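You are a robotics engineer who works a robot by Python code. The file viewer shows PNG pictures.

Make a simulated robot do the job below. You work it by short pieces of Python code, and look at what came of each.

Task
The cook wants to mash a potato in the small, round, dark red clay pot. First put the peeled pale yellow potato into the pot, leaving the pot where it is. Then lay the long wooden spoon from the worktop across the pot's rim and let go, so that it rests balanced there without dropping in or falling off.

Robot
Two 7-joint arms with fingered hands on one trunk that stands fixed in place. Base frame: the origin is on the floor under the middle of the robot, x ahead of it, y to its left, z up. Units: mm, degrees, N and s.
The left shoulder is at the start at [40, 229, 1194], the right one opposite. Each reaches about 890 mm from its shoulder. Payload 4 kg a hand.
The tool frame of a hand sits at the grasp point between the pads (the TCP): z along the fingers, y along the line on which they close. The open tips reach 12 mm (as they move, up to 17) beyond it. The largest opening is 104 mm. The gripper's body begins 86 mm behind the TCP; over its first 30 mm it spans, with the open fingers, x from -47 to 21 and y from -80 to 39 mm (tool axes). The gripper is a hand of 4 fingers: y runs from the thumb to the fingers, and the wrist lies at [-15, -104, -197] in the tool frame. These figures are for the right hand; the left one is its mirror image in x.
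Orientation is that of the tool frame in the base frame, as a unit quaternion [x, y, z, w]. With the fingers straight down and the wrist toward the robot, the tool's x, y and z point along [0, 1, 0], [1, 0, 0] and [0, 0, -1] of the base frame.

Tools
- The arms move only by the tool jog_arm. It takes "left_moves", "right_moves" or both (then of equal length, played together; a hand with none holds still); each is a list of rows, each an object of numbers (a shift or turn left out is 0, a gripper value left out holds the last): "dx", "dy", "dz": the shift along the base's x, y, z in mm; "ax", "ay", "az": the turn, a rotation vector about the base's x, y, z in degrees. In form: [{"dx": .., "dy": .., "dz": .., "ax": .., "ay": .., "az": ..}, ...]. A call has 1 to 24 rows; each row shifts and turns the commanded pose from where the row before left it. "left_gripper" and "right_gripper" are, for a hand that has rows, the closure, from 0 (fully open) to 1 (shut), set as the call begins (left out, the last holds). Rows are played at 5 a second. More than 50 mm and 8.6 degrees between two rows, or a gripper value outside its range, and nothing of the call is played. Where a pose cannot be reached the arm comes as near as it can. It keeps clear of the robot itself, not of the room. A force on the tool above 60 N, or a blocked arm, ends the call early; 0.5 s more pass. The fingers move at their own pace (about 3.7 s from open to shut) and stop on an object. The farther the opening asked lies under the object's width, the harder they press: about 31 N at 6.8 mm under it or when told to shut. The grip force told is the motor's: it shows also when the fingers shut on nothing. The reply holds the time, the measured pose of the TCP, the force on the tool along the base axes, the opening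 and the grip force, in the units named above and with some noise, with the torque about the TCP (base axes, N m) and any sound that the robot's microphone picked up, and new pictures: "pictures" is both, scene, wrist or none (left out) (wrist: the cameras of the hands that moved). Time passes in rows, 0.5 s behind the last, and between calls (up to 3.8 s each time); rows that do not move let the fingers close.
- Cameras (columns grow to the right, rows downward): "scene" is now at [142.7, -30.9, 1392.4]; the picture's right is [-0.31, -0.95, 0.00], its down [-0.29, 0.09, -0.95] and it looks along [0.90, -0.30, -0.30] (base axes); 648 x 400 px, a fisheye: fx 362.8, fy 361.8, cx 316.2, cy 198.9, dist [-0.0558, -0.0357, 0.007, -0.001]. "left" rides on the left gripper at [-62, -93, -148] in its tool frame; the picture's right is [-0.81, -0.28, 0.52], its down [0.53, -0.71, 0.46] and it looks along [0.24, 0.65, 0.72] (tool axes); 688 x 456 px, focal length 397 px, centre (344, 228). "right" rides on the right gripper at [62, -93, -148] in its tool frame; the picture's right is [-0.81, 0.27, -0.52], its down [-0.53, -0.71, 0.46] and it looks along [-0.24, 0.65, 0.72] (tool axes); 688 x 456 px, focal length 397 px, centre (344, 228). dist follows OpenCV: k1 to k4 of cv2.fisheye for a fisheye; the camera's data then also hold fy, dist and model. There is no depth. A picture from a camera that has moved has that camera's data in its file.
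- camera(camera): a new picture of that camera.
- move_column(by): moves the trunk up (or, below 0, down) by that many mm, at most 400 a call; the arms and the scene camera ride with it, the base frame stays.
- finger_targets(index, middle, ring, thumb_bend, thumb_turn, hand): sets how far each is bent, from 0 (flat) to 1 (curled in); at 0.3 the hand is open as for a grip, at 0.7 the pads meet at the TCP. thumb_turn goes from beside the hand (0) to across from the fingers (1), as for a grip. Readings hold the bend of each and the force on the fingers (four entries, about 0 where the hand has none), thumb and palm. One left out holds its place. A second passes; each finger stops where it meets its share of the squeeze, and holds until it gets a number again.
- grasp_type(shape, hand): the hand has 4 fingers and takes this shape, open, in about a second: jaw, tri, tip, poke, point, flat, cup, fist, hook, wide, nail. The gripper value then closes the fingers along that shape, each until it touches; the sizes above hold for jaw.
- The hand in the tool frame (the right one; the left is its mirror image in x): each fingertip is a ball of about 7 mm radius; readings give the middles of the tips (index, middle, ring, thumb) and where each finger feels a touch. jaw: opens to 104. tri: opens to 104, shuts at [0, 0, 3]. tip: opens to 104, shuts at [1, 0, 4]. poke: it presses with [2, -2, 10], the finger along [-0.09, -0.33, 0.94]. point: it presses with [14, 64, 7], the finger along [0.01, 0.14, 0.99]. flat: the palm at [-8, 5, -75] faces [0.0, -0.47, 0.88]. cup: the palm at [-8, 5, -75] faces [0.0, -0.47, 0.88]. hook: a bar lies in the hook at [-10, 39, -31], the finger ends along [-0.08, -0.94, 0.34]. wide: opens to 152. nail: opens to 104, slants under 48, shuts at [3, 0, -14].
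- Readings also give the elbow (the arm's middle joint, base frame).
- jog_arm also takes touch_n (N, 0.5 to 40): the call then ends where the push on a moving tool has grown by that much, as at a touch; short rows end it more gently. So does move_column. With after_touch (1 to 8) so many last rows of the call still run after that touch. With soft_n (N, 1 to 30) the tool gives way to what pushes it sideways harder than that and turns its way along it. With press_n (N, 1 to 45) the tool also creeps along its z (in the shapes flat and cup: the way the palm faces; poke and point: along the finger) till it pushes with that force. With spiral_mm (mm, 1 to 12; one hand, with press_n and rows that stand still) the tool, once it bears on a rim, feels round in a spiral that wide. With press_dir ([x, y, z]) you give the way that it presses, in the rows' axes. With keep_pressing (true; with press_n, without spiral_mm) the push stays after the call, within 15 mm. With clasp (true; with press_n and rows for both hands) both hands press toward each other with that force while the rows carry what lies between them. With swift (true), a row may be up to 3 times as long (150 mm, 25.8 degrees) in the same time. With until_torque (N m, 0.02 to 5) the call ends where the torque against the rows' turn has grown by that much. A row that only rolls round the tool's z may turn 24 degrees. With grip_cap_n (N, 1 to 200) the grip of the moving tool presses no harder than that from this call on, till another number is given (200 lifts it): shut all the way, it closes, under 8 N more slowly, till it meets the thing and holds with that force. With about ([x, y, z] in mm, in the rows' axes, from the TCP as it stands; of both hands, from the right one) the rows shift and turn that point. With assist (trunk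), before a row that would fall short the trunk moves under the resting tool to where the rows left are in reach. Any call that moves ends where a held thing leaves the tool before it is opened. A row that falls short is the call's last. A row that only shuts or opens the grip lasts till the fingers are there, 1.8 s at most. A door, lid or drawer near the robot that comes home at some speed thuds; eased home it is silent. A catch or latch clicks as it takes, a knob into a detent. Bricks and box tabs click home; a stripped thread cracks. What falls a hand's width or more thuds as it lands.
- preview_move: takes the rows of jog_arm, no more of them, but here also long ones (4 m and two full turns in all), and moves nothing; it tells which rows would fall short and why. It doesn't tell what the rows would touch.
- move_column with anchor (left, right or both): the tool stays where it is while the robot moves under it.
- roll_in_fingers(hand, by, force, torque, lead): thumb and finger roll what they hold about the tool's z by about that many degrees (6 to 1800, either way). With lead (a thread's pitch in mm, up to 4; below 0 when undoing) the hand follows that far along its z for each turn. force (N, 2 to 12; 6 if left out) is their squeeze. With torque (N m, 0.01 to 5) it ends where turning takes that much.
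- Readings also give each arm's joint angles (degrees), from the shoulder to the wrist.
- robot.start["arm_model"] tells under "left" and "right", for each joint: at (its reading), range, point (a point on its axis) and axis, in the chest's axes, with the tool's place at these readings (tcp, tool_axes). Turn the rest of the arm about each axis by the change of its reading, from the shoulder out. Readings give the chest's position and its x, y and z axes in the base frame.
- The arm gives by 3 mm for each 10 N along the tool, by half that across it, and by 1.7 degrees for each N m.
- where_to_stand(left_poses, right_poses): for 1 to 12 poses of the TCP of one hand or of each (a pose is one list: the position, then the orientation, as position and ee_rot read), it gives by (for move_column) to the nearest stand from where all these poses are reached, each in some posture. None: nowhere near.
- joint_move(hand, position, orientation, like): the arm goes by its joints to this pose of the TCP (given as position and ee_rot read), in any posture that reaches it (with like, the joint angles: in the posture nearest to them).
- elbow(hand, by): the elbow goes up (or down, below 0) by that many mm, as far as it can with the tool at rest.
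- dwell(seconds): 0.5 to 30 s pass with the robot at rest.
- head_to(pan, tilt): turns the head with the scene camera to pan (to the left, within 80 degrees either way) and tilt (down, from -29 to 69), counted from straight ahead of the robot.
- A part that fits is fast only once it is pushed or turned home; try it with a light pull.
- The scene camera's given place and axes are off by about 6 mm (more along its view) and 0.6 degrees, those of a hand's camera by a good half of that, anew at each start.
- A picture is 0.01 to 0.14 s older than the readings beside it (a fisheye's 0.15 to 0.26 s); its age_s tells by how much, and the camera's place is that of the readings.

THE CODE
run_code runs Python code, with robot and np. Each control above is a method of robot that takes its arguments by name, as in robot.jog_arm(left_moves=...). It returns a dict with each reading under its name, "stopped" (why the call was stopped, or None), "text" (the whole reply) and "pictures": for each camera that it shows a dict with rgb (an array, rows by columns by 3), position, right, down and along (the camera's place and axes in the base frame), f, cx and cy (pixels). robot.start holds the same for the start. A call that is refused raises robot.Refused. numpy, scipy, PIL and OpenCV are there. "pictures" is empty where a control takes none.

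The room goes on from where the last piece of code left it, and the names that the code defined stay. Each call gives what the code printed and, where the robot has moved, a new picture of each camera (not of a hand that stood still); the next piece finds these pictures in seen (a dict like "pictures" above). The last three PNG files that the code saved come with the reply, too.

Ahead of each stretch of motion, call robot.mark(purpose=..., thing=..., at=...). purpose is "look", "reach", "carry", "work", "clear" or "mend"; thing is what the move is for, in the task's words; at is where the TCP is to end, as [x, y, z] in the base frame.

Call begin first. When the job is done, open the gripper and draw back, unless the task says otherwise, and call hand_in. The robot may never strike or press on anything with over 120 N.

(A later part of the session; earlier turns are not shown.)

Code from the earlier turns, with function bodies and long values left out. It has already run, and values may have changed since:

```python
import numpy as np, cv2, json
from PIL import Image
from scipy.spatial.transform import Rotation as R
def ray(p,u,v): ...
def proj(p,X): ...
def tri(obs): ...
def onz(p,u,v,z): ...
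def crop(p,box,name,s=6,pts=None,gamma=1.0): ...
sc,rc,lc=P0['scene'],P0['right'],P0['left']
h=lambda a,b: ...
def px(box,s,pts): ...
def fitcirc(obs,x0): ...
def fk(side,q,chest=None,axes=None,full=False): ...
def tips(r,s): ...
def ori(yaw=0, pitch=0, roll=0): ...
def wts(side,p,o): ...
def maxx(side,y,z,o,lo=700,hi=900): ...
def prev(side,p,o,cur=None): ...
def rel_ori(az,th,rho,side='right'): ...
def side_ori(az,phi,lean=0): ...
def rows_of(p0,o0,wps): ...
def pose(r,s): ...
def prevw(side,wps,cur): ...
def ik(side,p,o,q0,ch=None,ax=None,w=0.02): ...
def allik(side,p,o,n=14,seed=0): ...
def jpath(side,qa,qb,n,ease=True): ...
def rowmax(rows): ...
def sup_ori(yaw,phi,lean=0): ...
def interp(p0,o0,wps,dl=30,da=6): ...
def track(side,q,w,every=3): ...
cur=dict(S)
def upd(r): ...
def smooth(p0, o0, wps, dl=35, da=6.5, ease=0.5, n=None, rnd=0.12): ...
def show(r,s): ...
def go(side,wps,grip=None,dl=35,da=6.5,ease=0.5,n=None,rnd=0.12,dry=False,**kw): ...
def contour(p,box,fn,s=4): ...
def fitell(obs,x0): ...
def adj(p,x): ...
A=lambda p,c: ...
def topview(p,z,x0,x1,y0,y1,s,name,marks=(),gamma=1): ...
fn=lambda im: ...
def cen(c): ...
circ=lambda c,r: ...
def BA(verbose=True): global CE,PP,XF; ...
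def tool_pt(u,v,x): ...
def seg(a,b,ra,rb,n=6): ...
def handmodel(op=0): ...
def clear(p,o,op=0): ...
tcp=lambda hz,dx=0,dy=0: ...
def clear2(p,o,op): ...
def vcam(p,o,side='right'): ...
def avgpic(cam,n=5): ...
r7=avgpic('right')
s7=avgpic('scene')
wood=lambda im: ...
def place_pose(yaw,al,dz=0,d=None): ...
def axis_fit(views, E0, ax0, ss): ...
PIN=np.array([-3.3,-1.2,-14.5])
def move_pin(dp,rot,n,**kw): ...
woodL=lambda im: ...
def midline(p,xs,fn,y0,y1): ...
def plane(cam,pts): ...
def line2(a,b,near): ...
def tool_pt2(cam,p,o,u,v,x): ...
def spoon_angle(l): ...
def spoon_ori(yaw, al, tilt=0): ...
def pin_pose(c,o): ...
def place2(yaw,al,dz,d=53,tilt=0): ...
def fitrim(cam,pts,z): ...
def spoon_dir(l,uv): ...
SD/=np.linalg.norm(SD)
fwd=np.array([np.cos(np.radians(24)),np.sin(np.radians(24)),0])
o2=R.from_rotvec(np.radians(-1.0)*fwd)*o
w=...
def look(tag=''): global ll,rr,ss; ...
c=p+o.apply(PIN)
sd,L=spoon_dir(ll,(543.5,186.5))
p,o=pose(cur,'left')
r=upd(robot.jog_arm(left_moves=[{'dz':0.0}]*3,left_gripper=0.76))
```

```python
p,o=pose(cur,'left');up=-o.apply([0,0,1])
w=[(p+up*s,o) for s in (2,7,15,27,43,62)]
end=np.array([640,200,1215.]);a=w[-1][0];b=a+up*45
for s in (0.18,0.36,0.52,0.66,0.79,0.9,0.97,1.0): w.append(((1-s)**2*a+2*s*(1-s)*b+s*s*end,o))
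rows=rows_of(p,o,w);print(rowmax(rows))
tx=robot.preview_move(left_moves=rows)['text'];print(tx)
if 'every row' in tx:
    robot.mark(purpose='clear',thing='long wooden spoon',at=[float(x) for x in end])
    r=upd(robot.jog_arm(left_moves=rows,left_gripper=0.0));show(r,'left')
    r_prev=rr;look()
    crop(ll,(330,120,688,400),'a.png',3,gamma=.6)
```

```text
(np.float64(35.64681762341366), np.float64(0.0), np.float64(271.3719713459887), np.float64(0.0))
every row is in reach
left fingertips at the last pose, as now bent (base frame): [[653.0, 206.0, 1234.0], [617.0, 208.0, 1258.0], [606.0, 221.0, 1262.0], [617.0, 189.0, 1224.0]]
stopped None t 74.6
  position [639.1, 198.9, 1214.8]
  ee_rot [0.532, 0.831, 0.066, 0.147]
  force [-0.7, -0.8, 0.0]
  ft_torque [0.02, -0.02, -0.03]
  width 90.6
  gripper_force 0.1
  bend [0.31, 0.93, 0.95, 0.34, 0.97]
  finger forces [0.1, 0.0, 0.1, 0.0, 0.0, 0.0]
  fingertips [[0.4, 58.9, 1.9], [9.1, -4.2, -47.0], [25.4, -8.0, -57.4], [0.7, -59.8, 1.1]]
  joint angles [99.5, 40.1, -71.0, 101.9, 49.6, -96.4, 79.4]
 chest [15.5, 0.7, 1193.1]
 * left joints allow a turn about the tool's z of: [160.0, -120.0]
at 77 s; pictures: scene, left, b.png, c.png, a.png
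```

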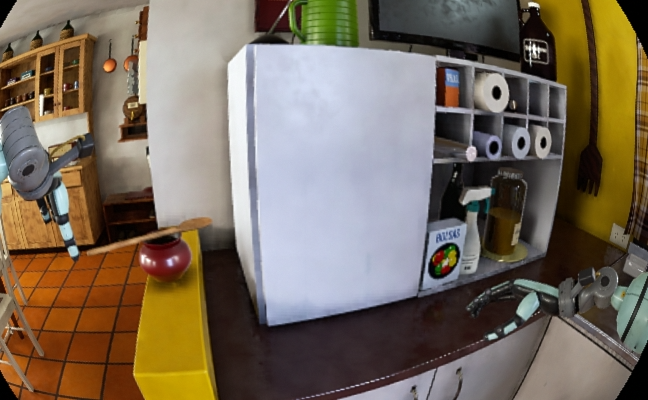

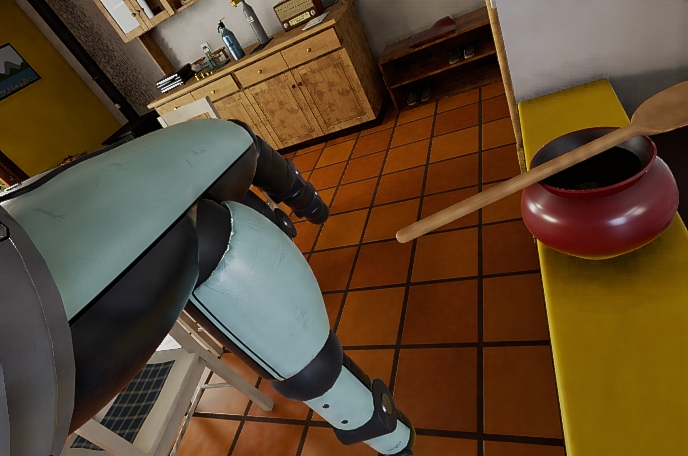

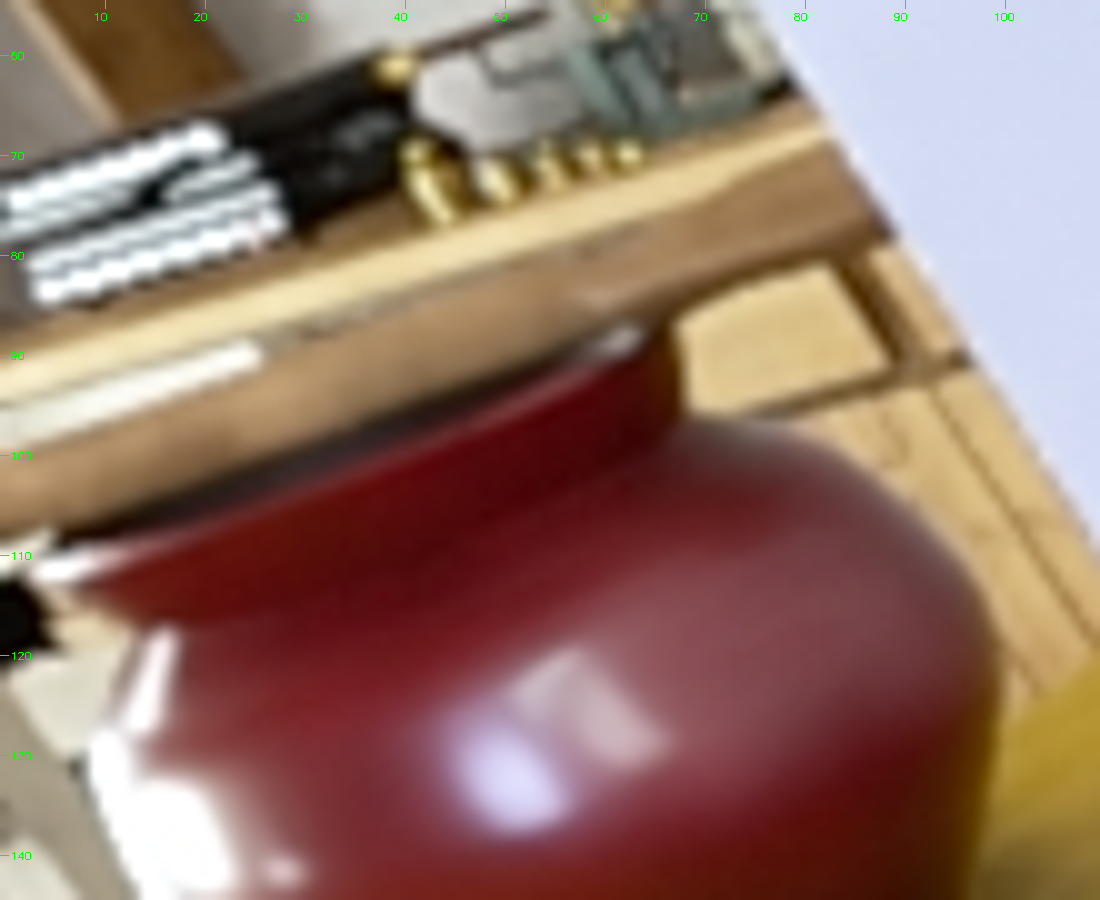

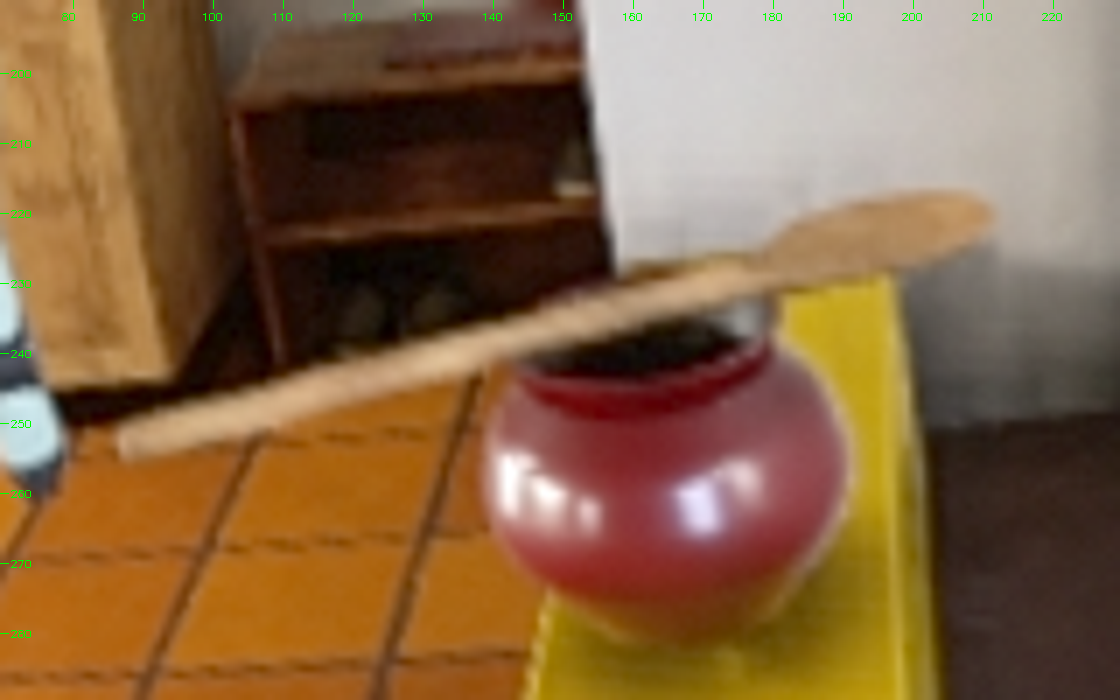

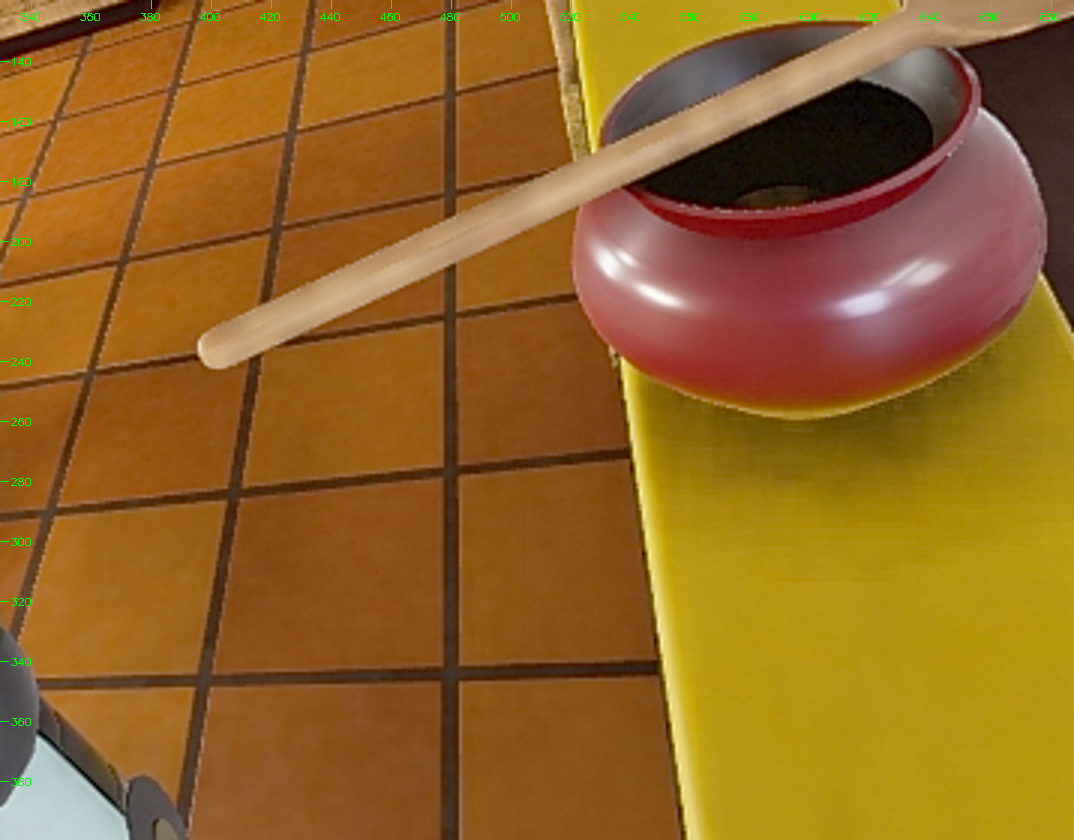

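```python
rf=avgpic('right',3)
tiles=[np.array(Image.fromarray(q['rgb'][55:175,0:125]).resize((500,480),Image.BICUBIC)) for q in (r7,r_prev,rf)]
sf=robot.camera(camera='scene')['pictures']['scene']
t2=[np.array(Image.fromarray(q['rgb'][200:296,115:215]).resize((500,480),Image.BICUBIC)) for q in (sc,s7,sf)]
Image.fromarray(np.vstack([np.hstack(tiles),np.hstack(t2)])).save('a.png')
```

```text
at 80 s; pictures: a.png
```

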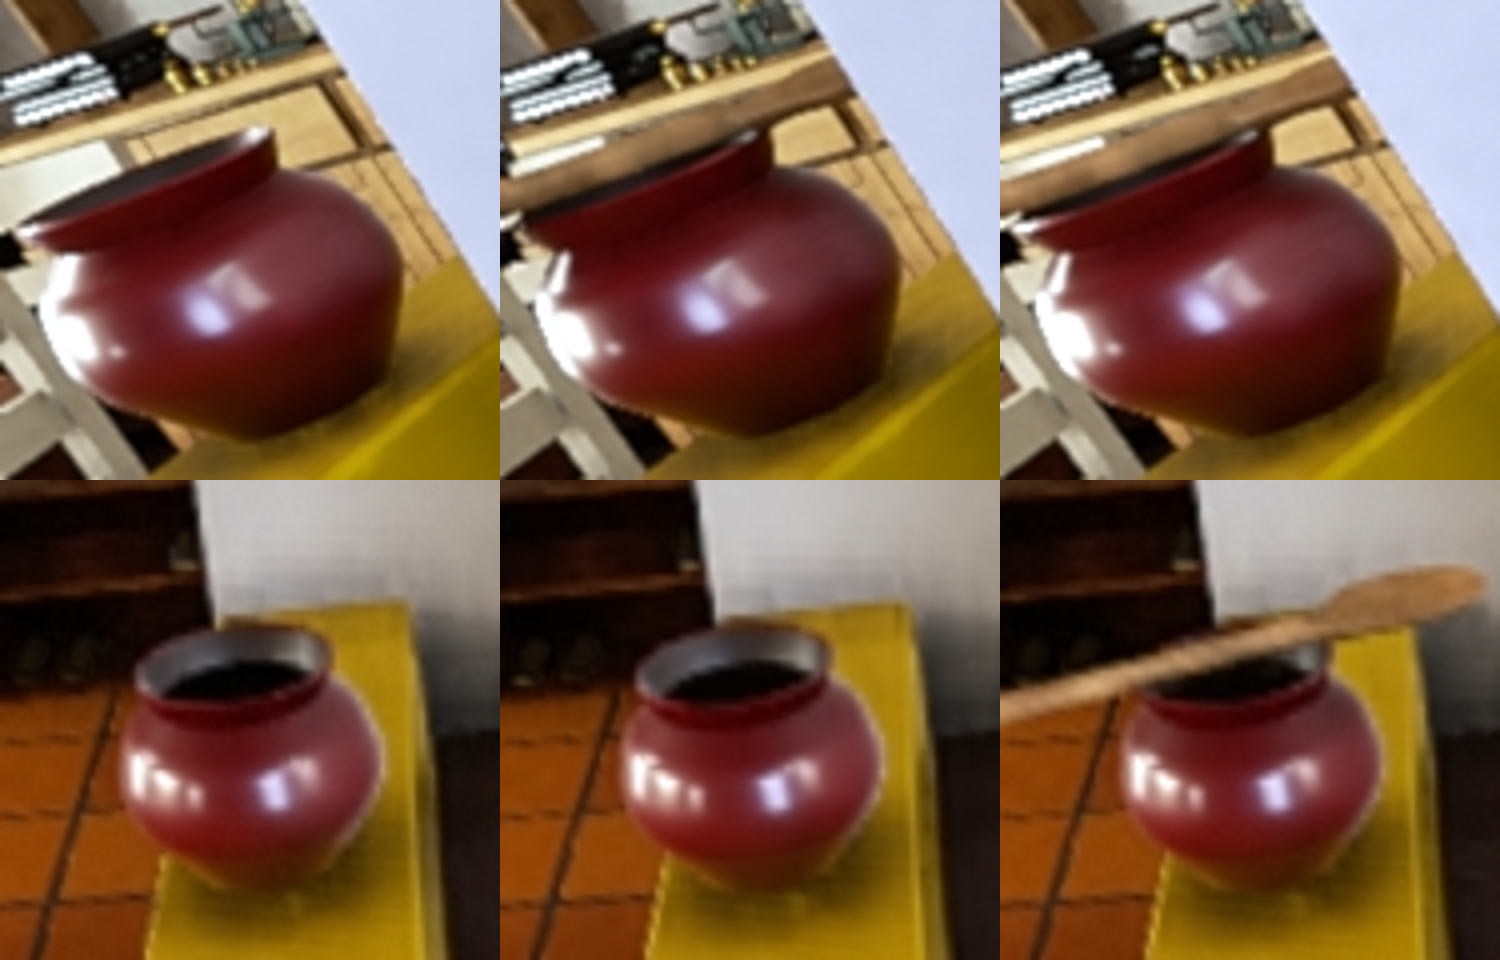

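Request:
hand_in()

```text
Handed in.
```

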